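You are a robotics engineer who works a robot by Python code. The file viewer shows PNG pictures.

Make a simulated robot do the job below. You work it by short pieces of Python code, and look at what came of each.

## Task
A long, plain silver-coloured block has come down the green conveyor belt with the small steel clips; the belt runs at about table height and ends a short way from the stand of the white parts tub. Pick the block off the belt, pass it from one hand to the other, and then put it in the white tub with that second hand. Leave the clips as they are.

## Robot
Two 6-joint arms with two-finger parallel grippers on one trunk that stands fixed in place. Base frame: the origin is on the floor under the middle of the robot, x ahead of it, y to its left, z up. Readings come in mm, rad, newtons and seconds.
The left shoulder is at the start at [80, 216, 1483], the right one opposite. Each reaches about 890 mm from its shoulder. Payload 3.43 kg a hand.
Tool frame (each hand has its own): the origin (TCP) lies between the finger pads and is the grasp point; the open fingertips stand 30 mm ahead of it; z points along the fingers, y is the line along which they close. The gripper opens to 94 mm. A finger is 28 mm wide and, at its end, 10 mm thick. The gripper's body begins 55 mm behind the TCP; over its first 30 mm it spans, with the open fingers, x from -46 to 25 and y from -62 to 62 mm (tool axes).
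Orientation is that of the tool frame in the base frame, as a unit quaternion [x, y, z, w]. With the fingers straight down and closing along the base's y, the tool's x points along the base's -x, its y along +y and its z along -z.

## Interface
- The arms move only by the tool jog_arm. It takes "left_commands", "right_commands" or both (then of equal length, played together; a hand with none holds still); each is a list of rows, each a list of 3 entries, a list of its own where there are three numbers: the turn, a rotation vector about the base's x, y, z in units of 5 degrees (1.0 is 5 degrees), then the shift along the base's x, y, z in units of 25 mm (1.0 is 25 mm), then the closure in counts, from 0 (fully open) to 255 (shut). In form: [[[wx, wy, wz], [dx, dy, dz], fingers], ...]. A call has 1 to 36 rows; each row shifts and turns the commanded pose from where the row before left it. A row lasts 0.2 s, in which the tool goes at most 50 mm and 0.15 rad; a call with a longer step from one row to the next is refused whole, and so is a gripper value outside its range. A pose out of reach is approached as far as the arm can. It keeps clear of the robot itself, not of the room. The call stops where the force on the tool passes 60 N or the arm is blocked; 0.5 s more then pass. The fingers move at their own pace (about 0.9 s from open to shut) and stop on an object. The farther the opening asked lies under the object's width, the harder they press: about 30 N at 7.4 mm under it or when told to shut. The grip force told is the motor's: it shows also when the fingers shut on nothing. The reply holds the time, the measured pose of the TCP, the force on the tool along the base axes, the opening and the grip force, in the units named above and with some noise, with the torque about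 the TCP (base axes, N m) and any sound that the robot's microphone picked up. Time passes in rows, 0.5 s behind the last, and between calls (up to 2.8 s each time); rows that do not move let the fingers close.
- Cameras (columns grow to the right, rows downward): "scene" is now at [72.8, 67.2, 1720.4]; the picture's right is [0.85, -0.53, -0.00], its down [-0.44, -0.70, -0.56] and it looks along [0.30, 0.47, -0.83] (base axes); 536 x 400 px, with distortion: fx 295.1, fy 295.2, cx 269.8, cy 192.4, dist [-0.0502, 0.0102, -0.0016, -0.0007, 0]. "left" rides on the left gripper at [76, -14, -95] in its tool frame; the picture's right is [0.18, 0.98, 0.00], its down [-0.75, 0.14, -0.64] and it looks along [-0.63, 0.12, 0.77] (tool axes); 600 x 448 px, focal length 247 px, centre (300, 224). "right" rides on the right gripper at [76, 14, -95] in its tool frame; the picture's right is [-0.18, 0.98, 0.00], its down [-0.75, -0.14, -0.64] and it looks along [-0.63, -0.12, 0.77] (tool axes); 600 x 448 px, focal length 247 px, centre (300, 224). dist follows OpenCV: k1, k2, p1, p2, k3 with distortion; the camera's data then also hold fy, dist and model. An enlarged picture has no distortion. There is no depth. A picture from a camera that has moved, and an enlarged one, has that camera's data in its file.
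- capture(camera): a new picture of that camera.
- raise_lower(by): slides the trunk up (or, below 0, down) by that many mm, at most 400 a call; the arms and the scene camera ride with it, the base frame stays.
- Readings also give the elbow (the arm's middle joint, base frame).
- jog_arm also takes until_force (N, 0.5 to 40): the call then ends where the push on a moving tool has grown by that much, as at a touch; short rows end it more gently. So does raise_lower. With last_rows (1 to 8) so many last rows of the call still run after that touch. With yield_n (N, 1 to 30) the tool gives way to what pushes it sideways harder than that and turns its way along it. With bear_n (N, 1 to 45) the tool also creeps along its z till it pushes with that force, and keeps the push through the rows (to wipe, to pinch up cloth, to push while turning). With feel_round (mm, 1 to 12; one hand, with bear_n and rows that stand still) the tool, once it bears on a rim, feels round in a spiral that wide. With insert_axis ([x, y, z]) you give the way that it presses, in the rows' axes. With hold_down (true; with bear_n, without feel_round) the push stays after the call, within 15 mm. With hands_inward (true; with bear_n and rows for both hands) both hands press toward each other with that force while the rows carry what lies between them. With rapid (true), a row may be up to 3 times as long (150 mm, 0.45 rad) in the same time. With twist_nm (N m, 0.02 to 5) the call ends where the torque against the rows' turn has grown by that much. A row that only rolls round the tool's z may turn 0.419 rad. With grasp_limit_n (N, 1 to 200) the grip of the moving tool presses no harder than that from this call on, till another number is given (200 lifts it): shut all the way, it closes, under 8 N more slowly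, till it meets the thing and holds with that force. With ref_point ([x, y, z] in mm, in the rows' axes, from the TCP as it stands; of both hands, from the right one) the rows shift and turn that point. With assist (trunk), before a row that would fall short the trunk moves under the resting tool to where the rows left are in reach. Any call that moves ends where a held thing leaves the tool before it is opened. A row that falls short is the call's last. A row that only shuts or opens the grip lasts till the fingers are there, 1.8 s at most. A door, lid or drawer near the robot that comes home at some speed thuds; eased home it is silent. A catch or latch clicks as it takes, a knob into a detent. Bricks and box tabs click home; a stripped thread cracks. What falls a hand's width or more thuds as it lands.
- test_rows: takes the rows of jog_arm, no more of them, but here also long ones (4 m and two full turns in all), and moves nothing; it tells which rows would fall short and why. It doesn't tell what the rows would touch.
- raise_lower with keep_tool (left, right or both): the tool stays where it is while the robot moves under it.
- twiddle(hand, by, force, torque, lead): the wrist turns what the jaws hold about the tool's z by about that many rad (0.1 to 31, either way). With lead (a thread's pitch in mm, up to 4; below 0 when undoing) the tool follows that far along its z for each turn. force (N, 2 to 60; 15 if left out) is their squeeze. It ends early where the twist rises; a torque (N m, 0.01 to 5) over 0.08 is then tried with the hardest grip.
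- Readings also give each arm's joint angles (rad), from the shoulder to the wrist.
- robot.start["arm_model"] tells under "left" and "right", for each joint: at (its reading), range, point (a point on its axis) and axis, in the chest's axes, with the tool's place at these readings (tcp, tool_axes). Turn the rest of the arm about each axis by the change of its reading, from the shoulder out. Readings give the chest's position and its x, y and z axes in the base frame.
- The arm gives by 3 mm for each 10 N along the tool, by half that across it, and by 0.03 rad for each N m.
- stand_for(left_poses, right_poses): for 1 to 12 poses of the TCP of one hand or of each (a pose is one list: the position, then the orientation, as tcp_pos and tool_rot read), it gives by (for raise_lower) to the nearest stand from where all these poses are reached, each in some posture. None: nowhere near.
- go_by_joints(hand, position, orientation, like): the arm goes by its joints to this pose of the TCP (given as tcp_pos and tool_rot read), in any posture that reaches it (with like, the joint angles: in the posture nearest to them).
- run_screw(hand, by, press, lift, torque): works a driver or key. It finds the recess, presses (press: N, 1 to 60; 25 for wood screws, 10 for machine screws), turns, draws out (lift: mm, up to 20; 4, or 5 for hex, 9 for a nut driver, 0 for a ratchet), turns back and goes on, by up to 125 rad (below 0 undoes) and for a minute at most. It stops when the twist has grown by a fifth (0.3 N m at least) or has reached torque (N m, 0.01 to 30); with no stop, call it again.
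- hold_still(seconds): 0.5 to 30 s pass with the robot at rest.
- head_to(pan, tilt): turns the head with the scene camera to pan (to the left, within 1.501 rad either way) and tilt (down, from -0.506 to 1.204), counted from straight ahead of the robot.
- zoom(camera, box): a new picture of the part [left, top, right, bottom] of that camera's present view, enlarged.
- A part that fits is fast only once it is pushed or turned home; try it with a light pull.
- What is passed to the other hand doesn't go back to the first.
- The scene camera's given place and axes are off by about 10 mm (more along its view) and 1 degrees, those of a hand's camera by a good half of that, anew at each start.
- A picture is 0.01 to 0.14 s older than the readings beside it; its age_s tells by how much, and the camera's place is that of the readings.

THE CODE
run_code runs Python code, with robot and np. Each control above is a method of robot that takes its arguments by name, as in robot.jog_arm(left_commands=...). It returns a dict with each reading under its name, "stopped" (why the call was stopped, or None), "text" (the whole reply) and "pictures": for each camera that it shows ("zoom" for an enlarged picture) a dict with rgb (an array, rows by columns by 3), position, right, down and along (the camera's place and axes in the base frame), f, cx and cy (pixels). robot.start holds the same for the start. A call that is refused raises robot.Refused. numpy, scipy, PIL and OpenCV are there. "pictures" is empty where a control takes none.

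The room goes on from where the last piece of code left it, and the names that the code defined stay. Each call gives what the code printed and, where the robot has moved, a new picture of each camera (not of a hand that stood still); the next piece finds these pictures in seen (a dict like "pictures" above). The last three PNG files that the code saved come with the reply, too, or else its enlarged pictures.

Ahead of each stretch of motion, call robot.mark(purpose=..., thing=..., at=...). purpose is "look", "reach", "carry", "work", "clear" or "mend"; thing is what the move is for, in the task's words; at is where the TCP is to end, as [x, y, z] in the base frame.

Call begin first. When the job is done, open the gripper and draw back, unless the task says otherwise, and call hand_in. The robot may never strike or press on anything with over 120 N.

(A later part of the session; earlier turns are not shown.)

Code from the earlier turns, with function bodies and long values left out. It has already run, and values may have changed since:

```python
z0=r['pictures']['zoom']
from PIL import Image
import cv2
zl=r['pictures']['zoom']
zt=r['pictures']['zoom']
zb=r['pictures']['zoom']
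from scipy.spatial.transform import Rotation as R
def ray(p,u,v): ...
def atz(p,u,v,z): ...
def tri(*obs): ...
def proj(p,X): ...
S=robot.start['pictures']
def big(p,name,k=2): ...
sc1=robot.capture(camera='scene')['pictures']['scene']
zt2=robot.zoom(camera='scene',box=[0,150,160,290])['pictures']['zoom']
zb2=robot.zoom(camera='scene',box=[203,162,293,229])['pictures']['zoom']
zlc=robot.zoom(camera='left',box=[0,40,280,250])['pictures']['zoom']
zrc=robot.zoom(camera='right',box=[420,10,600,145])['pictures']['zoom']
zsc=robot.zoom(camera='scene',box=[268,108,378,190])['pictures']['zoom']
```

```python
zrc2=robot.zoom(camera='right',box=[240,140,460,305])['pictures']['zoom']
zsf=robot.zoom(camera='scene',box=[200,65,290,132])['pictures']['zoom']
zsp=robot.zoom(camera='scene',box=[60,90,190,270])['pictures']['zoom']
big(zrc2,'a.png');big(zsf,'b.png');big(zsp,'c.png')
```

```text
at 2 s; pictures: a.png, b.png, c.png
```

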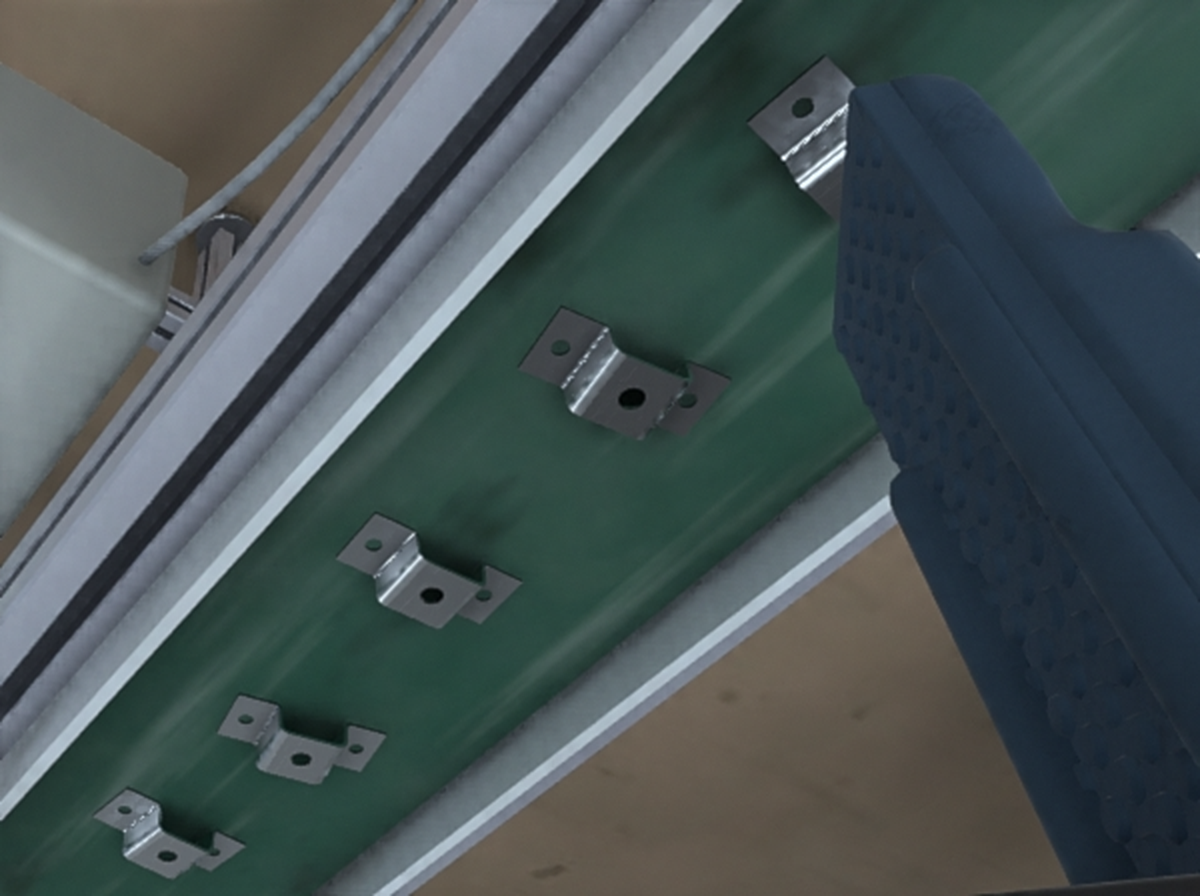

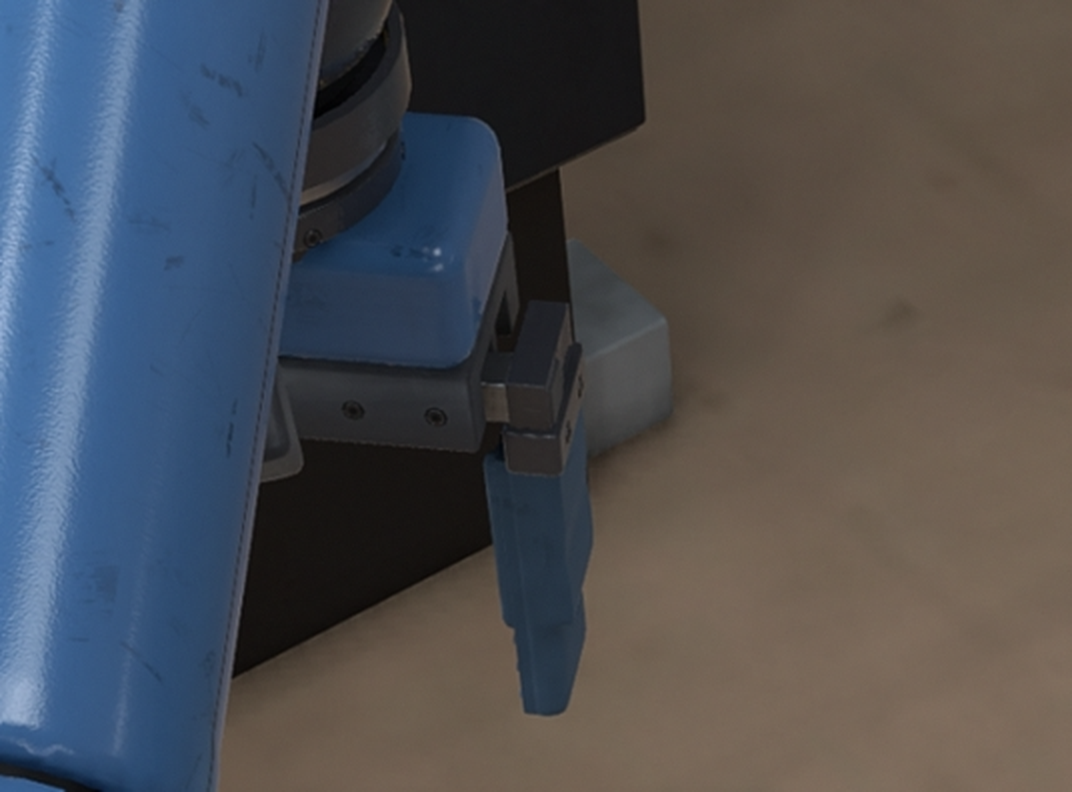

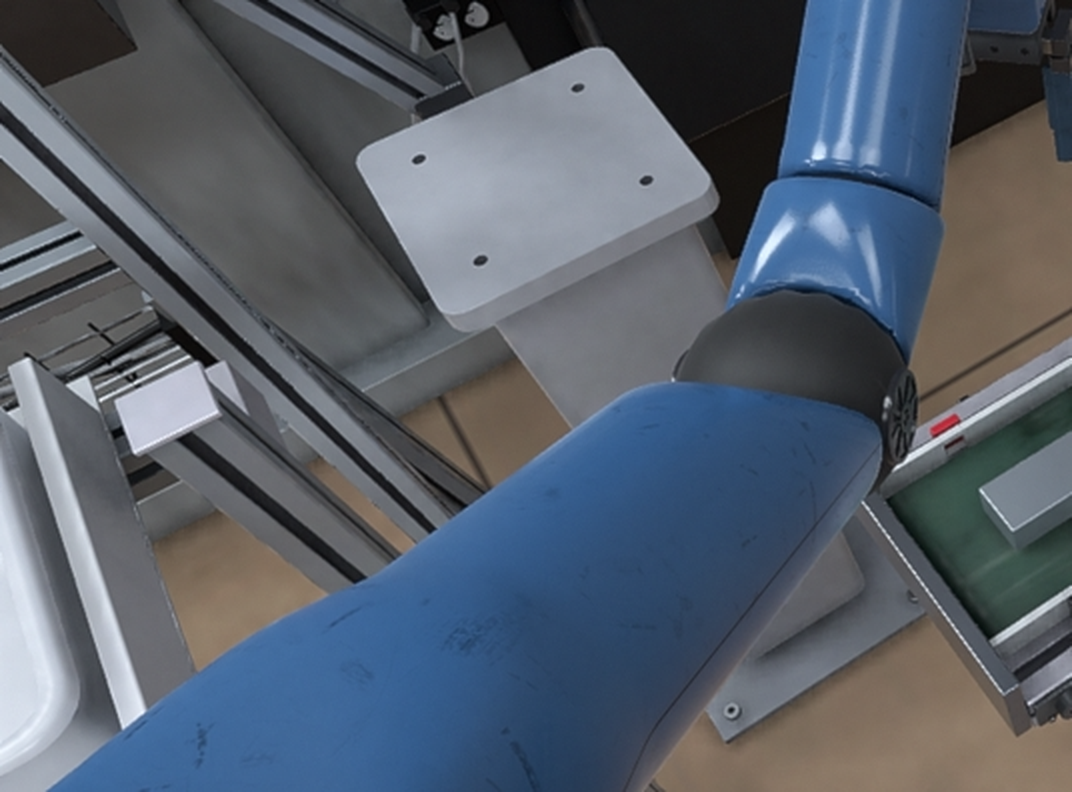

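```python
from scipy.optimize import least_squares
def corr(p,c):
    M=np.array([p['right'],p['down'],p['along']]).T
    q=dict(p); q['position']=p['position']+M@c[:3]
    M2=M@R.from_rotvec(c[3:]).as_matrix()
    q['right'],q['down'],q['along']=M2.T
    return q
obs=[] # (name,cam,pic,u,v)
def add(cam,p,k,d):
    for n,(u,v) in d.items(): obs.append((n,cam,p,u/k,v/k))
add('left',zlc,2,{'n1':(718.5,109),'t1':(768,196),'f1':(842,259.5),'n2':(500.5,242),'t2':(542,327),'f2':(619,382),'n3':(328,412),'t3':(371.5,484.5),'f3':(455,523.5),'n4':(199,554),'t4':(248,610),'f4':(339,632),'n5':(99,683.5),'t5':(141,737),'f5':(227,754),'n6':(42,812),'t6':(83,856),'f6':(166,863)})
add('right',zrc,2,{'n1':(736,196),'t1':(850,310),'f1':(851,400),'n2':(208,600),'t2':(290.5,713.5),'f2':(306,781)})
add('right',zrc2,2,{'n3':(802,107),'n4':(560.5,347.5),'t4':(632,398),'f4':(688,400),'n5':(373.5,545),'t5':(432,595.5),'f5':(484,595),'n6':(246,719),'t6':(301,759.5),'f6':(356,749)})
add('scene',zsc,2,{'n1':(179,685.5),'t1':(140,619.5),'f1':(100,596),'n2':(399.5,594.5),'t2':(369,525.5),'f2':(333,500),'n3':(617,467.5),'t3':(582.5,402.5),'f3':(539,383),'n4':(809,346),'t4':(764,291),'f4':(706.5,282),'f5':(895.5,155.5)})
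add('scene',z0,1,{'t1':(441,223.5),'f1':(430,201.5),'n1':(435,260)})
add('scene',zsp,2,{'p1':(646,180.5),'p2':(480.5,260.5),'p3':(419,159.5),'p4':(577.5,87.5),'g1':(732,711)})
add('left',S['left'],2,{'p1':(939,445),'p2':(1119,372.5),'p3':(1120.5,471.5),'p4':(965.5,525.5),'g1':(841.5,121.5)})
add('scene',S['scene'],2,{'p1':(724,249.5),'p2':(647,239.5),'p3':(654.5,191.5),'p4':(726,200.5)})
add('scene',zb,1,{'A':(121,123),'B':(412,173),'C':(419,254),'D':(120,202),'Db':(102,227),'Cb':(393,280)})
add('scene',zb2,1,{'A':(135,234),'B':(353,98),'C':(403,150),'D':(184,293),'Db':(190,321),'Cb':(403,181)})
add('left',zl,1,{'B':(215,216),'C':(90,47)})
cams=['scene','left','right']
def boxpts(b):
    cx,cy,zt_,ang,L,W,H=b
    a=np.array([np.cos(ang),np.sin(ang),0]);n=np.array([-a[1],a[0],0]);c=np.array([cx,cy,zt_])
    P={'A':c-a*L/2+n*W/2,'B':c+a*L/2+n*W/2,'C':c+a*L/2-n*W/2,'D':c-a*L/2-n*W/2}
    for k in 'ABCD':P[k+'b']=P[k]-[0,0,H]
    return P
def BA(extra=None):
    names=sorted({o[0] for o in obs if o[0][0] not in 'ABCD'})
    X0=[tri(*[(o[2],o[3],o[4]) for o in obs if o[0]==n])[0] for n in names]
    x0=np.r_[np.zeros(18),[585,160,940,-0.757,140,44,30],np.ravel(X0)]
    def f(x):
        C={c:x[6*i:6*i+6] for i,c in enumerate(cams)}
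        P=boxpts(x[18:25]);P.update({n:x[25+3*i:28+3*i] for i,n in enumerate(names)})
        r=[]
        for n,c,p,u,v in obs: r+=list((proj(corr(p,C[c]),P[n])-[u,v])/(1.5 if n[0] in 'ABCD' else 0.7))
        r+=list(C['scene']/np.r_[6,6,10,[0.012]*3])
        for c in cams[1:]: r+=list(C[c]/np.r_[3.5,3.5,5,[0.007]*3])
        zb_=x[20]-x[24]
        r+=[(P[n][2]-zb_-1.5)/0.5 for n in names if n[0] in 'nf']
        for g in 'tp':
            zz=np.array([P[n][2] for n in names if n[0]==g]); r+=list((zz-zz.mean())/0.5)
        r+=[(P['g1'][2]-18)/8]
        if extra: r+=list(extra(C,P))
        return np.array(r)
    s=least_squares(f,x0,x_scale='jac',loss='soft_l1')
    sd=np.sqrt(np.diag(np.linalg.inv(s.jac.T@s.jac)))
    x=s.x
    C={c:x[6*i:6*i+6] for i,c in enumerate(cams)}
    P=boxpts(x[18:25]);P.update({n:x[25+3*i:28+3*i] for i,n in enumerate(names)})
    print('cost',s.cost,len(s.fun),'box',x[18:25],sd[18:25]);print(C)
    print([(o[0],o[1],s.fun[2*i:2*i+2].round(1)) for i,o in enumerate(obs) if np.abs(s.fun[2*i:2*i+2]).max()>2])
    return C,P,x[18:25]
C,P,box=BA()
print(P)
for h,pp,sg in (('left',zsf,-1),('right',zsc,1)):
    t=np.array(robot.start[h+'_tcp_pos'])
    for dx in(-14,-7,7):
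        print(h,dx,2*proj(corr(pp,C['scene']),t+[dx,sg*47,-30]),2*proj(corr(pp,C['scene']),t+[dx,sg*57,-30]))
```

```text
cost 10.444472438702974 197 box [581.103 158.347 934.5    -0.778 143.538  44.777  31.023] [4.076 2.302 8.05  0.005 1.144 0.558 0.835]
{'scene': array([-2.134,  3.954, -7.533,  0.   , -0.004,  0.019]), 'left': array([  1.078,   0.279, -11.998,  -0.009,  -0.003,   0.007]), 'right': array([ 0.078, -0.346,  8.397, -0.002,  0.002, -0.003])}
[]
{'A': array([545.679, 224.658, 934.5  ]), 'B': array([647.946, 123.938, 934.5  ]), 'C': array([616.527,  92.036, 934.5  ]), 'D': array([514.259, 192.756, 934.5  ]), 'Ab': array([545.679, 224.658, 903.476]), 'Bb': array([647.946, 123.938, 903.476]), 'Cb': array([616.527,  92.036, 903.476]), 'Db': array([514.259, 192.756, 903.476]), 'f1': array([713.116,  80.372, 905.041]), 'f2': array([767.507,   0.248, 904.936]), 'f3': array([834.663, -72.895, 904.966]), 'f4': array([ 894.698, -135.266,  904.958]), 'f5': array([ 973.273, -209.966,  904.964]), 'f6': array([1054.271, -271.302,  904.944]), 'g1': array([659.185, 740.156,  17.804]), 'n1': array([677.078,  47.671, 905.076]), 'n2': array([727.344, -27.017, 904.99 ]), 'n3': array([ 796.679, -103.326,  904.925]), 'n4': array([ 866.011, -174.581,  905.094]), 'n5': array([ 940.79 , -245.944,  904.914]), 'n6': array([1027.178, -311.724,  904.994]), 'p1': array([872.077, 625.165, 867.853]), 'p2': array([758.645, 738.331, 867.887]), 'p3': array([871.342, 851.216, 867.875]), 'p4': array([985.55 , 738.891, 867.852]), 't1': array([695.049,  63.961, 917.615]), 't2': array([747.429, -13.391, 917.577]), 't3': array([815.642, -88.004, 917.583]), 't4': array([ 880.333, -154.885,  917.532]), 't5': array([ 956.871, -227.87 ,  917.567]), 't6': array([1040.711, -291.529,  917.512])}
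left -14 [534.494 736.712] [576.343 740.526]
left -7 [539.906 715.446] [581.567 719.219]
left 7 [550.581 673.494] [591.874 677.19 ]
right -14 [976.241 318.959] [939.651 315.603]
right -7 [975.168 300.383] [938.753 297.063]
right 7 [973.053 263.752] [936.98  260.503]
at 2 s; pictures: none, as the robot has not moved
```

```python
zl1=robot.zoom(camera='left',box=[150,140,470,379])['pictures']['zoom']
zr1=robot.zoom(camera='right',box=[90,100,540,436])['pictures']['zoom']
big(zl1,'a.png');big(zr1,'b.png')
```

```text
at 2 s; pictures: a.png, b.png
```

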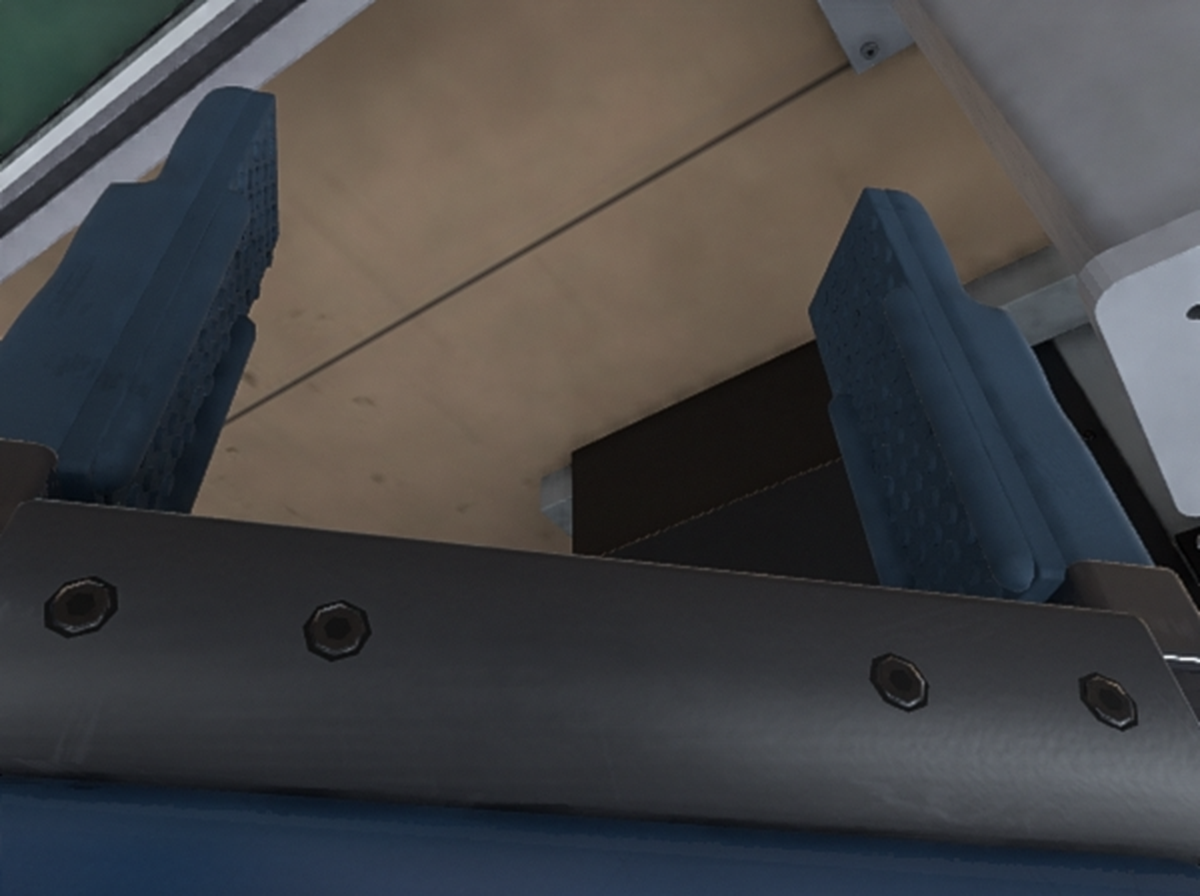

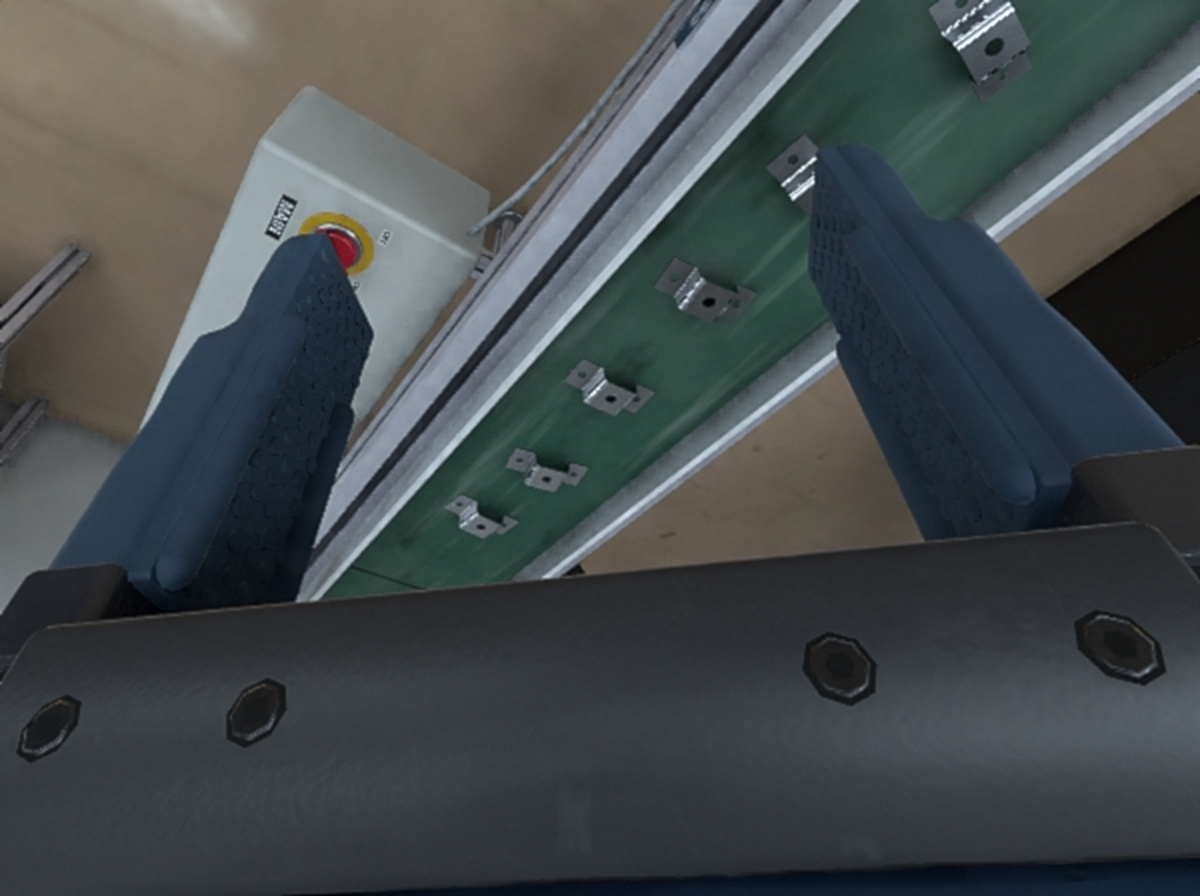

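```python
T0={h:(np.array(robot.start[h+'_tcp_pos']),R.from_quat(robot.start[h+'_tool_rot'])) for h in('left','right')}
gobs=[]
def gadd(cam,p,h,k,d,T=None):
    for n,(u,v) in d.items(): gobs.append((n,cam,p,u/k,v/k,T or T0[h]))
gadd('left',zl1,'left',2,{'t+-':(275,95),'t--':(278,232),'t++':(866,187),'t-+':(809,310),'so-':(81,606),'si-':(337,630),'si+':(899,682),'so+':(1108,701)})
gadd('right',zr1,'right',2,{'t+-':(327,234),'t--':(373,335),'t++':(817,151),'t-+':(809,270),'so-':(49,728),'si-':(256,712),'si+':(840,668),'so+':(1120,647)})
gadd('scene',zsf,'left',2,{'t+-':(525,714),'so-':(435,417),'si-':(353,410)})
gadd('scene',zsc,'right',2,{'t++':(968,297)})
def gpts(g):
    xt,yt,ztip,xs,yi,yo,zs=g
    return {'t+-':[xt,-yt,ztip],'t--':[-xt,-yt,ztip],'t++':[xt,yt,ztip],'t-+':[-xt,yt,ztip],'so-':[xs,-yo,zs],'si-':[xs,-yi,zs],'si+':[xs,yi,zs],'so+':[xs,yo,zs]}
def BA(verbose=True):
    names=sorted({o[0] for o in obs if o[0][0] not in 'ABCD'})
    X0=[tri(*[(o[2],o[3],o[4]) for o in obs if o[0]==n])[0] for n in names]
    x0=np.r_[np.zeros(18),[585,160,940,-0.757,140,44,30],[10,47,30,25,20,35,-62],np.ravel(X0)]
    def un(x):
        C={c:x[6*i:6*i+6] for i,c in enumerate(cams)}
        P=boxpts(x[18:25]);P.update({n:x[32+3*i:35+3*i] for i,n in enumerate(names)})
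        return C,P
    def f(x):
        C,P=un(x);G=gpts(x[25:32])
        r=[]
        for n,c,p,u,v in obs: r+=list((proj(corr(p,C[c]),P[n])-[u,v])/(1.5 if n[0] in 'ABCD' else 0.7))
        for n,c,p,u,v,T in gobs: r+=list((proj(corr(p,C[c]),T[0]+T[1].apply(G[n]))-[u,v])/1.5)
        r+=list(C['scene']/np.r_[6,6,12,[0.012]*3])
        for c in cams[1:]: r+=list(C[c]/np.r_[3.5,3.5,10,[0.007]*3])
        zb_=x[20]-x[24]
        r+=[(P[n][2]-zb_-1.5)/0.5 for n in names if n[0] in 'nf']
        for g in 'tp':
            zz=np.array([P[n][2] for n in names if n[0]==g]); r+=list((zz-zz.mean())/0.5)
        r+=[(P['g1'][2]-18)/8,(x[26]-47)/0.5,(x[27]-30)/1]
        return np.array(r)
    s=least_squares(f,x0,x_scale='jac',loss='soft_l1')
    sd=np.sqrt(np.diag(np.linalg.inv(s.jac.T@s.jac)))
    x=s.x;C,P=un(x)
    print('cost',s.cost,len(s.fun),'box',x[18:25],sd[18:25],'grip',x[25:32]);print(C)
    print([(o[0],o[1],s.fun[2*i:2*i+2].round(1)) for i,o in enumerate(obs+gobs) if np.abs(s.fun[2*i:2*i+2]).max()>2])
    return C,P,x[18:25]
C,P,box=BA()
print({k:P[k] for k in ('A','B','C','D','Db','t1','p1','g1')})
cs=lambda p:corr(p,C['scene'])
print('cap',tri((cs(zt),245,91),(cs(zsp),196/2,361/2)),tri((cs(zt),235,131),(cs(zsp),219/2,413/2)))
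print('foot',atz(cs(zt2),505,380,5))
for z in (800,900,1000):
    print(z,[atz(cs(zt2),*uv,z) for uv in [(35,48),(110,280),(20,340),(72,62),(150,285),(165,92)]])
```

```text
cost 12.843540194970059 239 box [579.764 155.617 930.555  -0.782 143.032  44.683  30.92 ] [0.846 0.349 1.843 0.004 0.512 0.397 0.771] grip [ 13.31   47.764  29.648  23.658  21.581  39.308 -64.128]
{'scene': array([-1.489,  8.905, -2.547,  0.002, -0.002,  0.022]), 'left': array([-1.433, -4.035, -9.662, -0.009, -0.005,  0.01 ]), 'right': array([-1.928, -4.033, 10.43 , -0.   , -0.001, -0.002])}
[]
{'A': array([544.734, 221.849, 930.555]), 'B': array([646.266, 121.104, 930.555]), 'C': array([614.793,  89.386, 930.555]), 'D': array([513.262, 190.13 , 930.555]), 'Db': array([513.262, 190.13 , 899.636]), 't1': array([693.024,  61.14 , 913.765]), 'p1': array([871.017, 619.568, 865.194]), 'g1': array([659.713, 734.815,  19.049])}
cap (array([ 502.866,  718.817, 1057.79 ]), [0.6, 0.6]) (array([ 458.719,  667.427, 1072.382]), [0.3, 0.3])
foot [455.317 710.225   5.   ]
800 [array([ 659.82 , 1228.982,  800.   ]), array([341.936, 904.469, 800.   ]), array([259.619, 965.847, 800.   ]), array([ 642.933, 1158.41 ,  800.   ]), array([342.308, 851.945, 800.   ]), array([610.585, 993.681, 800.   ])]
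900 [array([ 598.52 , 1096.073,  900.   ]), array([315.345, 806.993, 900.   ]), array([242.016, 861.67 , 900.   ]), array([ 583.477, 1033.206,  900.   ]), array([315.676, 760.204, 900.   ]), array([554.66 , 886.464, 900.   ])]
1000 [array([ 537.22 ,  963.164, 1000.   ]), array([ 288.754,  709.517, 1000.   ]), array([ 224.413,  757.492, 1000.   ]), array([ 524.02 ,  908.003, 1000.   ]), array([ 289.045,  668.463, 1000.   ]), array([ 498.736,  779.247, 1000.   ])]
at 2 s; pictures: none, as the robot has not moved
```

```python
robot.mark(purpose='look',thing='white tub',at=robot.start['left_tcp_pos'])
r=robot.head_to(pan=0.42,tilt=0.72)
sc2=robot.capture(camera='scene')['pictures']['scene']
print({a:b for a,b in sc2.items() if a!='rgb'})
big(sc2,'a.png')
zt3=robot.zoom(camera='scene',box=[0,170,200,320])['pictures']['zoom'];big(zt3,'b.png')
```

```text
{'position': array([ 117.8,   38.9, 1742.8]), 'right': array([ 0.408, -0.913, -0.   ]), 'down': array([-0.604, -0.27 , -0.75 ]), 'along': array([ 0.685,  0.306, -0.661]), 'f': 295.1, 'cx': 269.8, 'cy': 192.4, 'fy': 295.2, 'dist': array([-0.05 ,  0.01 , -0.002, -0.001,  0.   ]), 'model': 'radial', 'age_s': 0.026}
at 3 s; pictures: scene, a.png, b.png
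```

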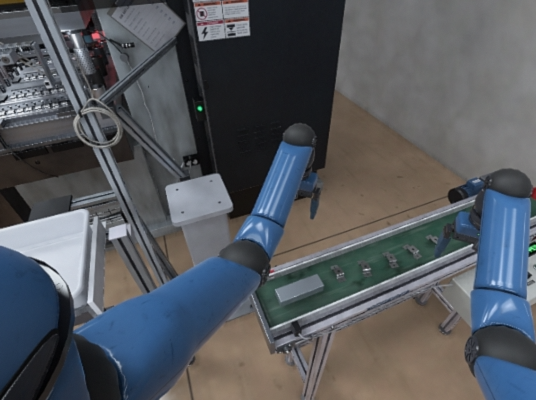

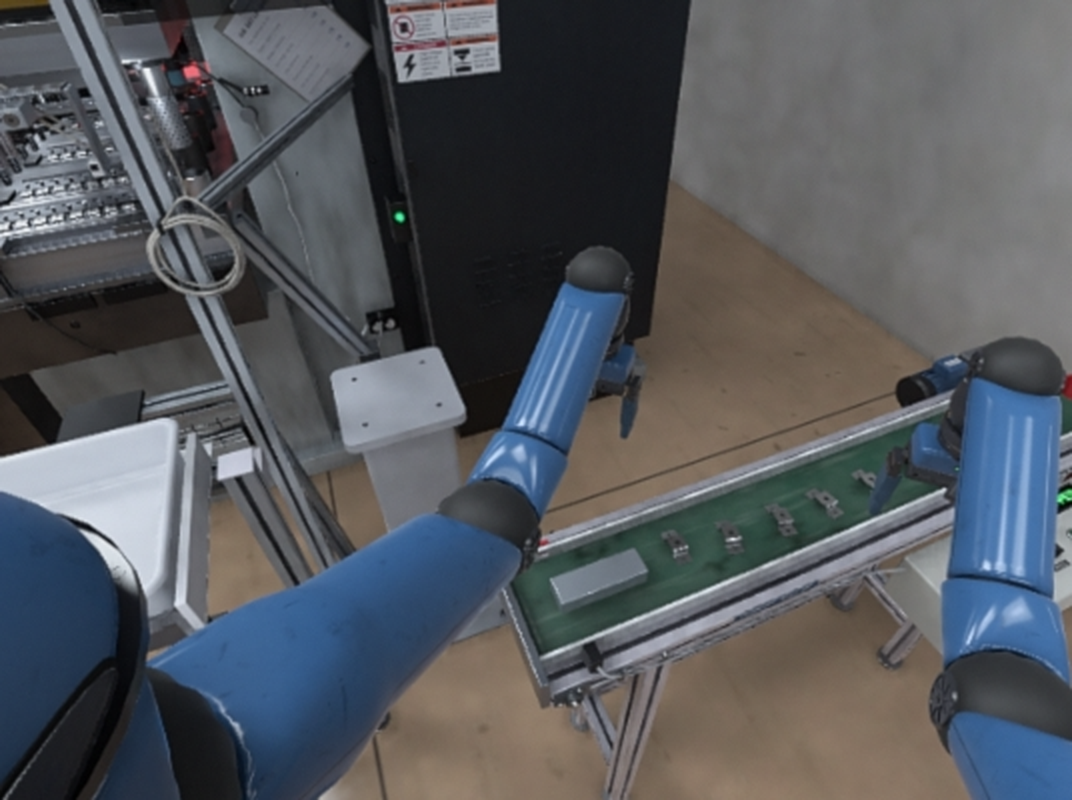

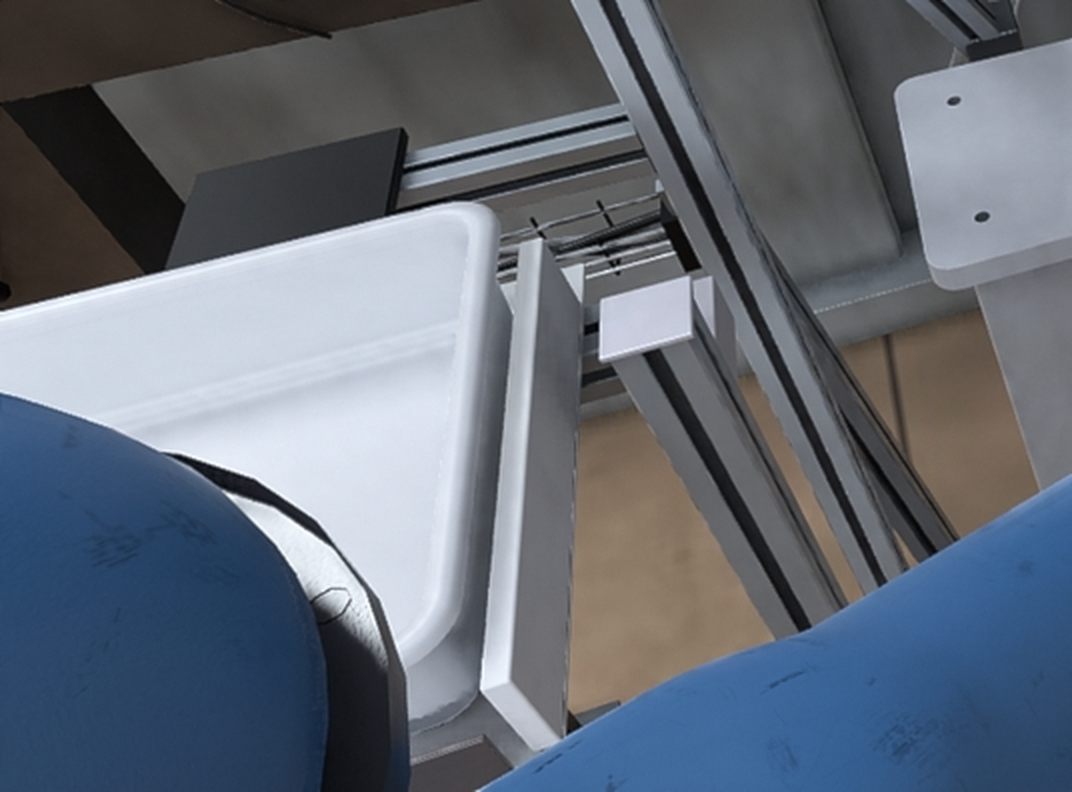

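```python
add('scene',zt3,2,{'p3':(954,101),'p2':(982,216.5)})
C,P,box=BA()
print('cap1',tri((cs(zt),245,91),(cs(zsp),196/2,361/2),(cs(zt3),690/2,276/2)))
print('cap2',tri((cs(zt),235,131),(cs(zsp),219/2,413/2),(cs(zt3),693/2,335/2)))
print('guard far',tri((cs(zsp),28/2,357/2),(cs(zt3),541/2,238/2)))
for z in (1000,1050,1100,1150):
    print(z,[atz(cs(zt3),u/2,v/2,z) for u,v in [(541,238),(510,681),(495,230),(460,610),(450,202),(0,312)]],[atz(cs(zt2),*uv,z) for uv in [(85,305),(20,341)]])
print([atz(cs(zt3),u/2,v/2,1065) for u,v in [(690,276),(693,335),(600,361),(600,299)]])
print('tall post', atz(corr(S['left'],C['left']),465,77,8))
AM=robot.start['arm_model']
def fk(h,q,dz=0,all=False):
    m=AM[h];Rm=np.eye(3);t=np.zeros(3);pts=[]
    for i in range(7):
        a=np.array(m['axis'][i]);p=np.array(m['point'][i])
        pts.append(Rm@p+t)
        if not a.any(): continue
        Ri=R.from_rotvec(a/np.linalg.norm(a)*(q[i]-m['at'][i])).as_matrix()
        t=t+Rm@(p-Ri@p);Rm=Rm@Ri
    ch=np.array([0.3,-0.7,1483.7+dz])
    out=(Rm@np.array(m['tcp'])+t+ch,R.from_matrix(Rm@np.array(m['tool_axes']).T))
    return out+(np.array(pts)+ch,) if all else out
def ik(h,p,rot,q0,dz=0):
    idx=[0,1,3,4,5,6];rg=np.array(AM[h]['range'])[idx]
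    def f(x):
        q=np.zeros(7);q[idx]=x;a,b=fk(h,q,dz)
        return np.r_[a-p,200*(b*rot.inv()).as_rotvec()]
    s=least_squares(f,np.clip(np.array(q0)[idx],rg[:,0]+1e-3,rg[:,1]-1e-3),bounds=(rg[:,0],rg[:,1]))
    q=np.zeros(7);q[idx]=s.x
    return q,float(np.linalg.norm(s.fun))
print(fk('left',robot.start['left_joint angles'])[0])
```

```text
cost 13.310409652164457 243 box [579.787 155.634 930.692  -0.781 143.04   44.696  30.896] [0.842 0.346 1.868 0.003 0.509 0.397 0.769] grip [ 13.313  47.775  29.495  23.621  21.611  39.364 -64.27 ]
{'scene': array([-1.033,  9.057, -2.873,  0.002, -0.003,  0.022]), 'left': array([-1.461, -3.982, -9.845, -0.01 , -0.005,  0.01 ]), 'right': array([-1.924, -3.958, 10.287, -0.   , -0.001, -0.002])}
[]
cap1 (array([ 501.374,  716.47 , 1060.217]), [0.6, 0.7, 0.4])
cap2 (array([ 458.45 ,  667.066, 1073.016]), [0.3, 0.4, 0.2])
guard far (array([ 482.916,  813.824, 1073.509]), [0.3, 0.3])
1000 [array([ 523.837,  899.998, 1000.   ]), array([ 275.066,  650.59 , 1000.   ]), array([ 517.17 ,  936.577, 1000.   ]), array([ 294.756,  710.539, 1000.   ]), array([ 525.27 ,  990.173, 1000.   ]), array([ 333.357, 1183.255, 1000.   ])] [array([ 262.571,  718.55 , 1000.   ]), array([ 223.26 ,  757.215, 1000.   ])]
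1050 [array([ 495.792,  841.489, 1050.   ]), array([ 263.878,  608.981, 1050.   ]), array([ 489.577,  875.591, 1050.   ]), array([ 282.234,  664.868, 1050.   ]), array([ 497.128,  925.555, 1050.   ]), array([ 318.219, 1105.553, 1050.   ])] [array([ 251.092,  669.16 , 1050.   ]), array([ 214.525,  705.125, 1050.   ])]
1100 [array([ 467.747,  782.981, 1100.   ]), array([ 252.689,  567.373, 1100.   ]), array([ 461.983,  814.604, 1100.   ]), array([ 269.711,  619.198, 1100.   ]), array([ 468.986,  860.936, 1100.   ]), array([ 303.08 , 1027.852, 1100.   ])] [array([ 239.612,  619.769, 1100.   ]), array([ 205.79 ,  653.034, 1100.   ])]
1150 [array([ 439.701,  724.473, 1150.   ]), array([ 241.5  ,  525.764, 1150.   ]), array([ 434.39 ,  753.617, 1150.   ]), array([ 257.188,  573.527, 1150.   ]), array([ 440.843,  796.318, 1150.   ]), array([ 287.942,  950.15 , 1150.   ])] [array([ 228.132,  570.379, 1150.   ]), array([ 197.056,  600.944, 1150.   ])]
[array([ 498.688,  711.253, 1065.   ]), array([ 462.842,  674.557, 1065.   ]), array([ 426.6  ,  710.696, 1065.   ]), array([ 462.954,  748.441, 1065.   ])]
tall post [683.048 964.959   8.   ]
[ 681.658  214.939 1172.339]
at 3 s; pictures: none, as the robot has not moved
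```

```python
from scipy.spatial.transform import Slerp
from scipy.interpolate import CubicSpline
def frame(x,z):
    z=np.array(z,float);z/=np.linalg.norm(z);x=np.array(x,float);x-=z*(x@z);x/=np.linalg.norm(x)
    return R.from_matrix(np.array([x,np.cross(z,x),z]).T)
def az(a): return np.array([np.cos(np.radians(a)),np.sin(np.radians(a)),0])
def pose(r,h): return np.array(r[h+'_tcp_pos']),R.from_quat(r[h+'_tool_rot'])
def torows(ps,g):
    g=np.broadcast_to(g,len(ps)-1)
    return [[(np.degrees((b[1]*a[1].inv()).as_rotvec())/5).tolist(),((b[0]-a[0])/25).tolist(),int(round(k))] for a,b,k in zip(ps[:-1],ps[1:],g)]
def ease(n,a=0.3):
    t=(np.arange(n)+.5)/n;v=np.minimum(1,np.minimum(t,1-t)/a);return np.r_[0,np.cumsum(v)/v.sum()].clip(0,1)
def line(A,B,n):
    sl=Slerp([0,1],R.concatenate([A[1],B[1]]))
    return [(A[0]+(B[0]-A[0])*s,sl(s)) for s in ease(n)]
a=np.array([np.cos(box[3]),np.sin(box[3]),0]);nb=np.array([-a[1],a[0],0]);bc=np.array([box[0],box[1],0])
for uv in [(200,72),(450,247)]: print('rail',(atz(cs(zb2),*uv,922)-bc)@nb)
Rp=frame(-a,[0,0,-1]);Pp=bc+19*a+[0,0,935]
psi=25;u=az(psi);w=az(psi+90)
Rr=frame(-u,w);Rl=frame(-u,-w)
Hr=np.array([530,150,1270.]);Hl=Hr+38.3*w-40*u
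Wl=Hl+110*w
q0r=robot.start['right_joint angles'];q0l=robot.start['left_joint angles']
print('pick',ik('right',Pp,Rp,q0r,-170))
def chk(h,ps,q,dz=0,every=2):
    for i,(p,r_) in enumerate(ps):
        q,e=ik(h,p,r_,q,dz)
        if i%every==0 or i==len(ps)-1 or e>1: print(i,p.round(),q.round(2),round(e,1),fk(h,q,dz,True)[2][[3,5]].round().tolist())
    return q
pl=line(T0['left'],(Wl,Rl),16);pr=line(T0['right'],(Pp+[0,0,215],Rp),16)
ql=chk('left',pl,q0l);qr=chk('right',pr,q0r)
chk('right',line((Pp+[0,0,170],Rp),(Hr,Rr),18),qr)
print(robot.test_rows(left_commands=torows(pl,40),right_commands=torows(pr,50))['text'])
L=[T0['left'],(Wl,Rl),(Wl,Rl),(Hl+60*w,Rl),(Hl,Rl)];Q=[T0['right'],(Pp+[0,0,215],Rp),(Hr,Rr),(Hr,Rr),(Hr,Rr)]
print(robot.test_rows(left_commands=torows(L,[40,40,40,133]),right_commands=torows(Q,133))['text'])
```

```text
rail 95.21872678851284
rail -81.87284565932377
pick (array([-0.61 ,  0.902,  0.   ,  0.852,  0.   , -1.755,  1.391]), 4.614276261784878e-13)
0 [ 683.  216. 1170.] [ 0.    0.86  0.    1.14 -0.   -2.   -0.01] 0.0 [[379.0, 215.0, 1276.0], [683.0, 216.0, 1375.0]]
2 [ 673.  218. 1174.] [ 0.02  0.83  0.    1.21  0.06 -2.01  0.01] 6.4 [[372.0, 222.0, 1266.0], [672.0, 230.0, 1375.0]]
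3 [ 662.  220. 1178.] [ 0.06  0.78  0.    1.29  0.15 -2.01  0.04] 14.2 [[361.0, 231.0, 1253.0], [656.0, 247.0, 1374.0]]
4 [ 645.  224. 1185.] [ 0.1   0.71  0.    1.41  0.28 -2.01  0.09] 22.2 [[344.0, 242.0, 1234.0], [631.0, 272.0, 1371.0]]
5 [ 624.  228. 1193.] [ 0.17  0.63  0.    1.55  0.45 -2.01  0.16] 27.3 [[321.0, 255.0, 1214.0], [597.0, 302.0, 1367.0]]
6 [ 602.  232. 1202.] [ 0.23  0.56  0.    1.67  0.63 -2.01  0.24] 27.8 [[297.0, 267.0, 1196.0], [563.0, 331.0, 1362.0]]
7 [ 579.  237. 1211.] [ 0.3   0.5   0.    1.76  0.8  -2.01  0.32] 24.3 [[276.0, 276.0, 1183.0], [532.0, 356.0, 1357.0]]
8 [ 557.  242. 1220.] [ 0.37  0.44  0.    1.83  0.96 -2.01  0.39] 17.8 [[256.0, 283.0, 1173.0], [504.0, 380.0, 1351.0]]
9 [ 534.  246. 1229.] [ 0.44  0.4   0.    1.89  1.12 -2.01  0.46] 9.3 [[238.0, 289.0, 1164.0], [477.0, 401.0, 1345.0]]
10 [ 512.  251. 1238.] [ 0.5   0.35  0.    1.93  1.27 -2.    0.51] 0.0 [[220.0, 292.0, 1157.0], [451.0, 420.0, 1336.0]]
12 [ 468.  260. 1255.] [ 0.63  0.22  0.    2.01  1.53 -1.9   0.57] 0.0 [[171.0, 282.0, 1138.0], [393.0, 444.0, 1302.0]]
14 [ 440.  266. 1266.] [ 0.71  0.12  0.    2.05  1.69 -1.84  0.6 ] 0.0 [[142.0, 268.0, 1129.0], [356.0, 452.0, 1278.0]]
16 [ 431.  268. 1270.] [ 0.73  0.09  0.    2.06  1.74 -1.82  0.6 ] 0.0 [[132.0, 262.0, 1126.0], [344.0, 453.0, 1270.0]]
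0 [ 683. -216. 1162.] [-0.    0.85  0.    1.13 -0.   -1.98 -0.  ] 0.0 [[377.0, -216.0, 1273.0], [682.0, -215.0, 1367.0]]
2 [ 679. -202. 1162.] [-0.02  0.84  0.    1.15 -0.   -1.99  0.05] 0.0 [[375.0, -209.0, 1270.0], [679.0, -202.0, 1367.0]]
4 [ 669. -162. 1161.] [-0.09  0.82  0.    1.2  -0.   -2.01  0.21] 1.6 [[368.0, -190.0, 1263.0], [670.0, -162.0, 1365.0]]
5 [ 662. -132. 1160.] [-0.14  0.8   0.    1.22 -0.   -2.01  0.32] 3.8 [[363.0, -175.0, 1259.0], [662.0, -132.0, 1363.0]]
6 [ 654. -100. 1158.] [-0.2   0.79  0.    1.23 -0.   -2.01  0.45] 4.9 [[358.0, -160.0, 1256.0], [655.0, -100.0, 1361.0]]
7 [ 646.  -69. 1157.] [-0.26  0.79  0.    1.23 -0.   -2.01  0.58] 4.7 [[354.0, -145.0, 1255.0], [647.0, -68.0, 1360.0]]
8 [ 638.  -37. 1156.] [-0.31  0.79  0.    1.22 -0.   -2.01  0.7 ] 3.2 [[350.0, -129.0, 1256.0], [638.0, -36.0, 1359.0]]
10 [ 622.   27. 1154.] [-0.42  0.82  0.    1.18 -0.   -1.99  0.95] 0.0 [[344.0, -98.0, 1263.0], [622.0, 27.0, 1359.0]]
12 [ 607.   89. 1152.] [-0.53  0.86  0.    1.08 -0.   -1.94  1.19] 0.0 [[339.0, -66.0, 1277.0], [607.0, 89.0, 1357.0]]
14 [ 597.  129. 1150.] [-0.59  0.91  0.    0.98  0.   -1.89  1.34] 0.0 [[336.0, -45.0, 1290.0], [597.0, 129.0, 1355.0]]
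16 [ 593.  142. 1150.] [-0.61  0.93  0.    0.95  0.   -1.87  1.39] 0.0 [[336.0, -38.0, 1296.0], [593.0, 142.0, 1355.0]]
0 [ 593.  142. 1105.] [-0.61  0.9   0.    0.85  0.   -1.75  1.39] 0.0 [[332.0, -40.0, 1288.0], [593.0, 142.0, 1310.0]]
2 [ 591.  142. 1110.] [-0.6   0.87  0.    0.93  0.04 -1.77  1.36] 0.0 [[328.0, -47.0, 1278.0], [590.0, 133.0, 1315.0]]
4 [ 586.  143. 1124.] [-0.57  0.79  0.    1.12  0.15 -1.78  1.28] 0.0 [[318.0, -64.0, 1255.0], [581.0, 104.0, 1326.0]]
6 [ 577.  144. 1148.] [-0.51  0.7   0.    1.32  0.37 -1.76  1.16] 0.0 [[309.0, -89.0, 1231.0], [573.0, 58.0, 1334.0]]
8 [ 567.  146. 1174.] [-0.44  0.64  0.    1.42  0.63 -1.71  1.01] 0.0 [[302.0, -112.0, 1215.0], [571.0, 15.0, 1332.0]]
10 [ 557.  147. 1201.] [-0.38  0.61  0.    1.45  0.91 -1.66  0.84] 0.0 [[300.0, -129.0, 1207.0], [577.0, -18.0, 1321.0]]
12 [ 547.  148. 1227.] [-0.34  0.6   0.    1.4   1.18 -1.63  0.65] 0.0 [[302.0, -138.0, 1206.0], [589.0, -38.0, 1303.0]]
14 [ 537.  149. 1251.] [-0.32  0.62  0.    1.3   1.42 -1.64  0.44] 0.0 [[308.0, -140.0, 1211.0], [604.0, -42.0, 1284.0]]
16 [ 532.  150. 1265.] [-0.32  0.65  0.    1.22  1.56 -1.67  0.32] 0.0 [[315.0, -138.0, 1217.0], [613.0, -38.0, 1273.0]]
18 [ 530.  150. 1270.] [-0.32  0.66  0.    1.19  1.6  -1.68  0.28] 0.0 [[317.0, -136.0, 1220.0], [617.0, -36.0, 1270.0]]
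left hand would fall short: row 2, 3, 4, 5, 6, 7, 8, 9, 10, 11, 12, 13, 14, 15 (row 2: joint 5 at its end (1 is at the shoulder); short by 10.0 mm and 0.052 rad; another posture of the arm reaches the last pose; with assist the robot looks for a place from which the rows are in reach)
right hand would fall short: row 4, 5 (row 4: joint 5 at its end (1 is at the shoulder); short by 11.0 mm and 0.017 rad; the last pose is in reach with the trunk moved by -400.0 mm; with assist the robot looks for a place from which the rows are in reach)
left hand would fall short: row 1, 2, 3, 4 (row 1: joint 5 at its end (1 is at the shoulder); short by 275.0 mm and 1.606 rad; another posture of the arm reaches the last pose; with assist the robot looks for a place from which the rows are in reach)
right hand would fall short: row 1, 2 (row 1: joint 5 at its end (1 is at the shoulder); short by 324.0 mm and 0.698 rad; the last pose is in reach with the trunk moved by -50.0 mm; with assist the robot looks for a place from which the rows are in reach)
at 3 s; pictures: scene
```

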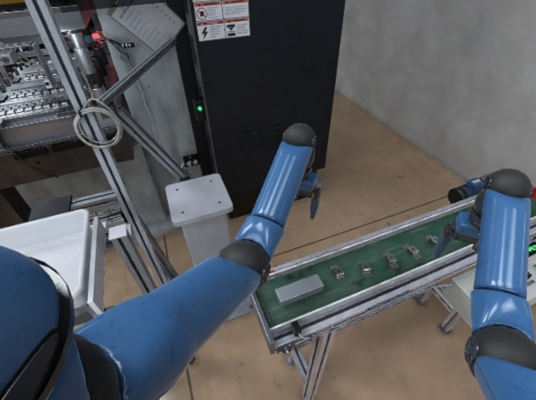

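```python
def jpath(h,A,B,q,n,dz=0,S_=None):
    qa,e1=ik(h,A[0],A[1],q,dz);qb,e2=ik(h,B[0],B[1],qa,dz)
    if max(e1,e2)>1: print('IK err',h,e1,e2)
    fa=fk(h,qa,dz);dp=A[0]-fa[0];dr=(A[1]*fa[1].inv()).as_rotvec()
    out=[]
    for s in (ease(n) if S_ is None else S_):
        p,r_=fk(h,qa+(qb-qa)*s,dz);out.append((p+dp*(1-s),R.from_rotvec(dr*(1-s))*r_))
    return out,qb
def stat(rows): return round(max(np.linalg.norm(r[0]) for r in rows)*np.radians(5),3),round(max(np.linalg.norm(r[1]) for r in rows)*25,1)
pl,ql=jpath('left',T0['left'],(Wl,Rl),q0l,18);pr,qr=jpath('right',T0['right'],(Pp+[0,0,210],Rp),q0r,18)
print(ql,qr,stat(torows(pl,0)),stat(torows(pr,0)))
for x,y in zip(pl,pr): print(x[0].round(),y[0].round(),np.linalg.norm(x[0]-y[0]).round())
print(robot.test_rows(left_commands=torows(pl,40),right_commands=torows(pr,50))['text'])
pl_,_=jpath('left',T0['left'],(Wl,Rl),q0l,12);pr_,_=jpath('right',T0['right'],(Pp+[0,0,210],Rp),q0r,12)
pr2,qh=jpath('right',pr_[-1],(Hr,Rr),qr,10);pl2=line((Wl,Rl),(Hl,Rl),8)
L=pl_+[pl_[-1]]*10+pl2[1:]+[pl2[-1]]*2;Q=pr_+pr2[1:]+[pr2[-1]]*10
print(robot.test_rows(left_commands=torows(L,[40]*30+[133]*2),right_commands=torows(Q,133))['text'])
for x in pr2: print(x[0].round())
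```

```text
[ 0.733  0.093  0.     2.059  1.737 -1.818  0.602] [-0.61   0.923  0.     0.937  0.    -1.86   1.391] (np.float64(0.136), np.float64(32.9)) (np.float64(0.062), np.float64(30.0))
[ 683.  216. 1170.] [ 683. -216. 1162.] 431.0
[ 682.  217. 1169.] [ 683. -213. 1162.] 430.0
[ 679.  219. 1165.] [ 683. -205. 1162.] 424.0
[ 675.  223. 1159.] [ 684. -191. 1161.] 415.0
[ 668.  228. 1153.] [ 684. -172. 1160.] 401.0
[ 659.  234. 1147.] [ 684. -148. 1159.] 383.0
[ 646.  241. 1144.] [ 682. -119. 1158.] 361.0
[ 631.  246. 1145.] [ 678.  -89. 1157.] 339.0
[ 614.  251. 1150.] [ 673.  -60. 1155.] 317.0
[ 596.  255. 1158.] [ 667.  -31. 1154.] 295.0
[ 575.  259. 1170.] [ 659.   -3. 1152.] 275.0
[ 552.  262. 1184.] [ 650.   26. 1151.] 258.0
[ 528.  265. 1201.] [ 639.   54. 1150.] 244.0
[ 501.  267. 1220.] [ 627.   81. 1148.] 236.0
[ 477.  268. 1237.] [ 615.  104. 1147.] 233.0
[ 457.  268. 1251.] [ 606.  121. 1146.] 234.0
[ 443.  268. 1262.] [ 599.  133. 1146.] 237.0
[ 434.  268. 1268.] [ 595.  140. 1145.] 239.0
[ 431.  268. 1270.] [ 593.  142. 1145.] 240.0
every row is in reach
every row is in reach
[ 593.  142. 1145.]
[ 591.  145. 1143.]
[ 584.  152. 1139.]
[ 573.  164. 1138.]
[ 561.  175. 1145.]
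[ 550.  182. 1162.]
[ 541.  183. 1187.]
[ 535.  177. 1218.]
[ 531.  164. 1246.]
[ 530.  154. 1264.]
[ 530.  150. 1270.]
at 3 s; pictures: scene
```

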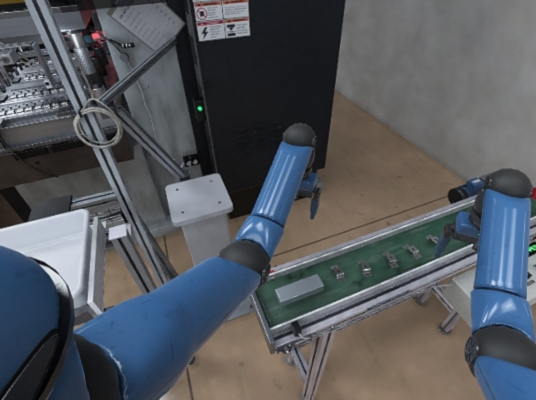

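```python
robot.mark(purpose='reach',thing='silver block',at=Pp.round(1).tolist())
r=robot.jog_arm(left_commands=torows(pl,0),right_commands=torows(pr,40))
print(r['text'])
```

```text
clock: 6.6
left_tcp_pos: [429.9, 269.1, 1271.3]
left_tool_rot: [-0.154, 0.69, -0.69, 0.154]
left_wrist_force: [-0.1, 0.5, 0.6]
left_wrist_torque: [0.0, -0.03, 0.0]
left_gripper_width: 93.9
left_grasp_force: 0.1
left_joint angles: [0.737, 0.094, 0.0, 2.07, 1.74, -1.817, 0.613]
left_elbow: [129.6, 263.2, 1122.1]
right_tcp_pos: [593.3, 142.4, 1144.4]
right_tool_rot: [0.381, 0.925, -0.002, -0.002]
right_wrist_force: [0.0, -0.3, -0.3]
right_wrist_torque: [0.02, -0.02, 0.04]
right_gripper_width: 78.8
right_grasp_force: 0.0
right_joint angles: [-0.607, 0.922, 0.0, 0.946, 0.002, -1.871, 1.391]
right_elbow: [332.3, -40.5, 1295.8]
left joints allow a turn about the tool's z of: [3.491, -2.269]
right joints allow a turn about the tool's z of: [1.571, -4.363]
trunk travel left (down, up): [-814.0, 26.0]
chest position: [0.1, -0.4, 1483.7]
chest axes: [[1.0, 0.0, -0.0002], [0.0, 1.0, -0.0002], [0.0002, 0.0002, 1.0]]
head pan, tilt: [0.421, 0.723]
at 7 s; pictures: scene, right, left
```

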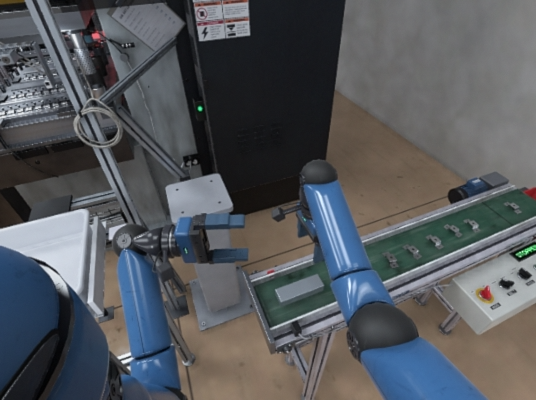

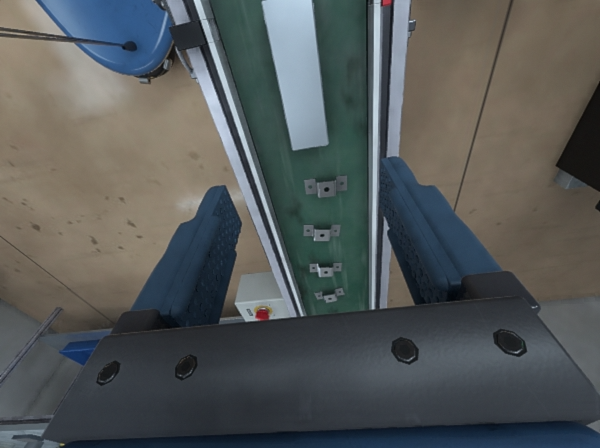

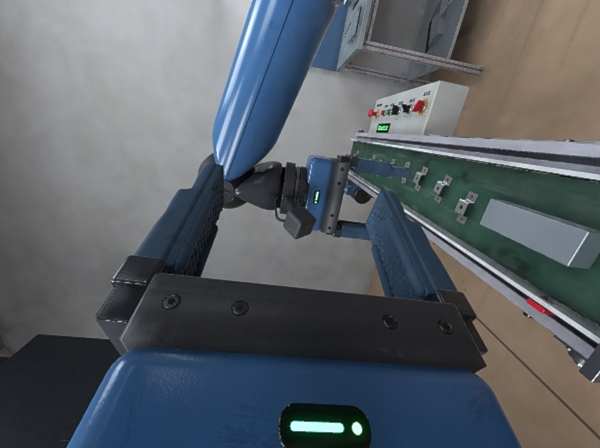

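```python
def over(p,cam,Pd,name,k=2):
    im=cv2.resize(p['rgb'],None,fx=k,fy=k,interpolation=cv2.INTER_CUBIC);q=corr(p,C[cam])
    for n,X in Pd.items():
        uv=proj(q,X)*k
        if np.abs(uv).max()<5000:
            cv2.circle(im,tuple(int(round(t)) for t in uv),3,(255,0,0),1);cv2.putText(im,str(n),(int(uv[0])+5,int(uv[1])-5),0,0.45,(255,255,0),1)
    Image.fromarray(im).save(name)
zr3=robot.zoom(camera='right',box=[170,0,460,217])['pictures']['zoom']
zl3=robot.zoom(camera='left',box=[420,160,600,294])['pictures']['zoom']
over(zr3,'right',P,'a.png');over(zl3,'left',P,'b.png')
zt4=robot.zoom(camera='scene',box=[20,190,260,370])['pictures']['zoom'];big(zt4,'c.png')
```

```text
at 7 s; pictures: a.png, b.png, c.png
```

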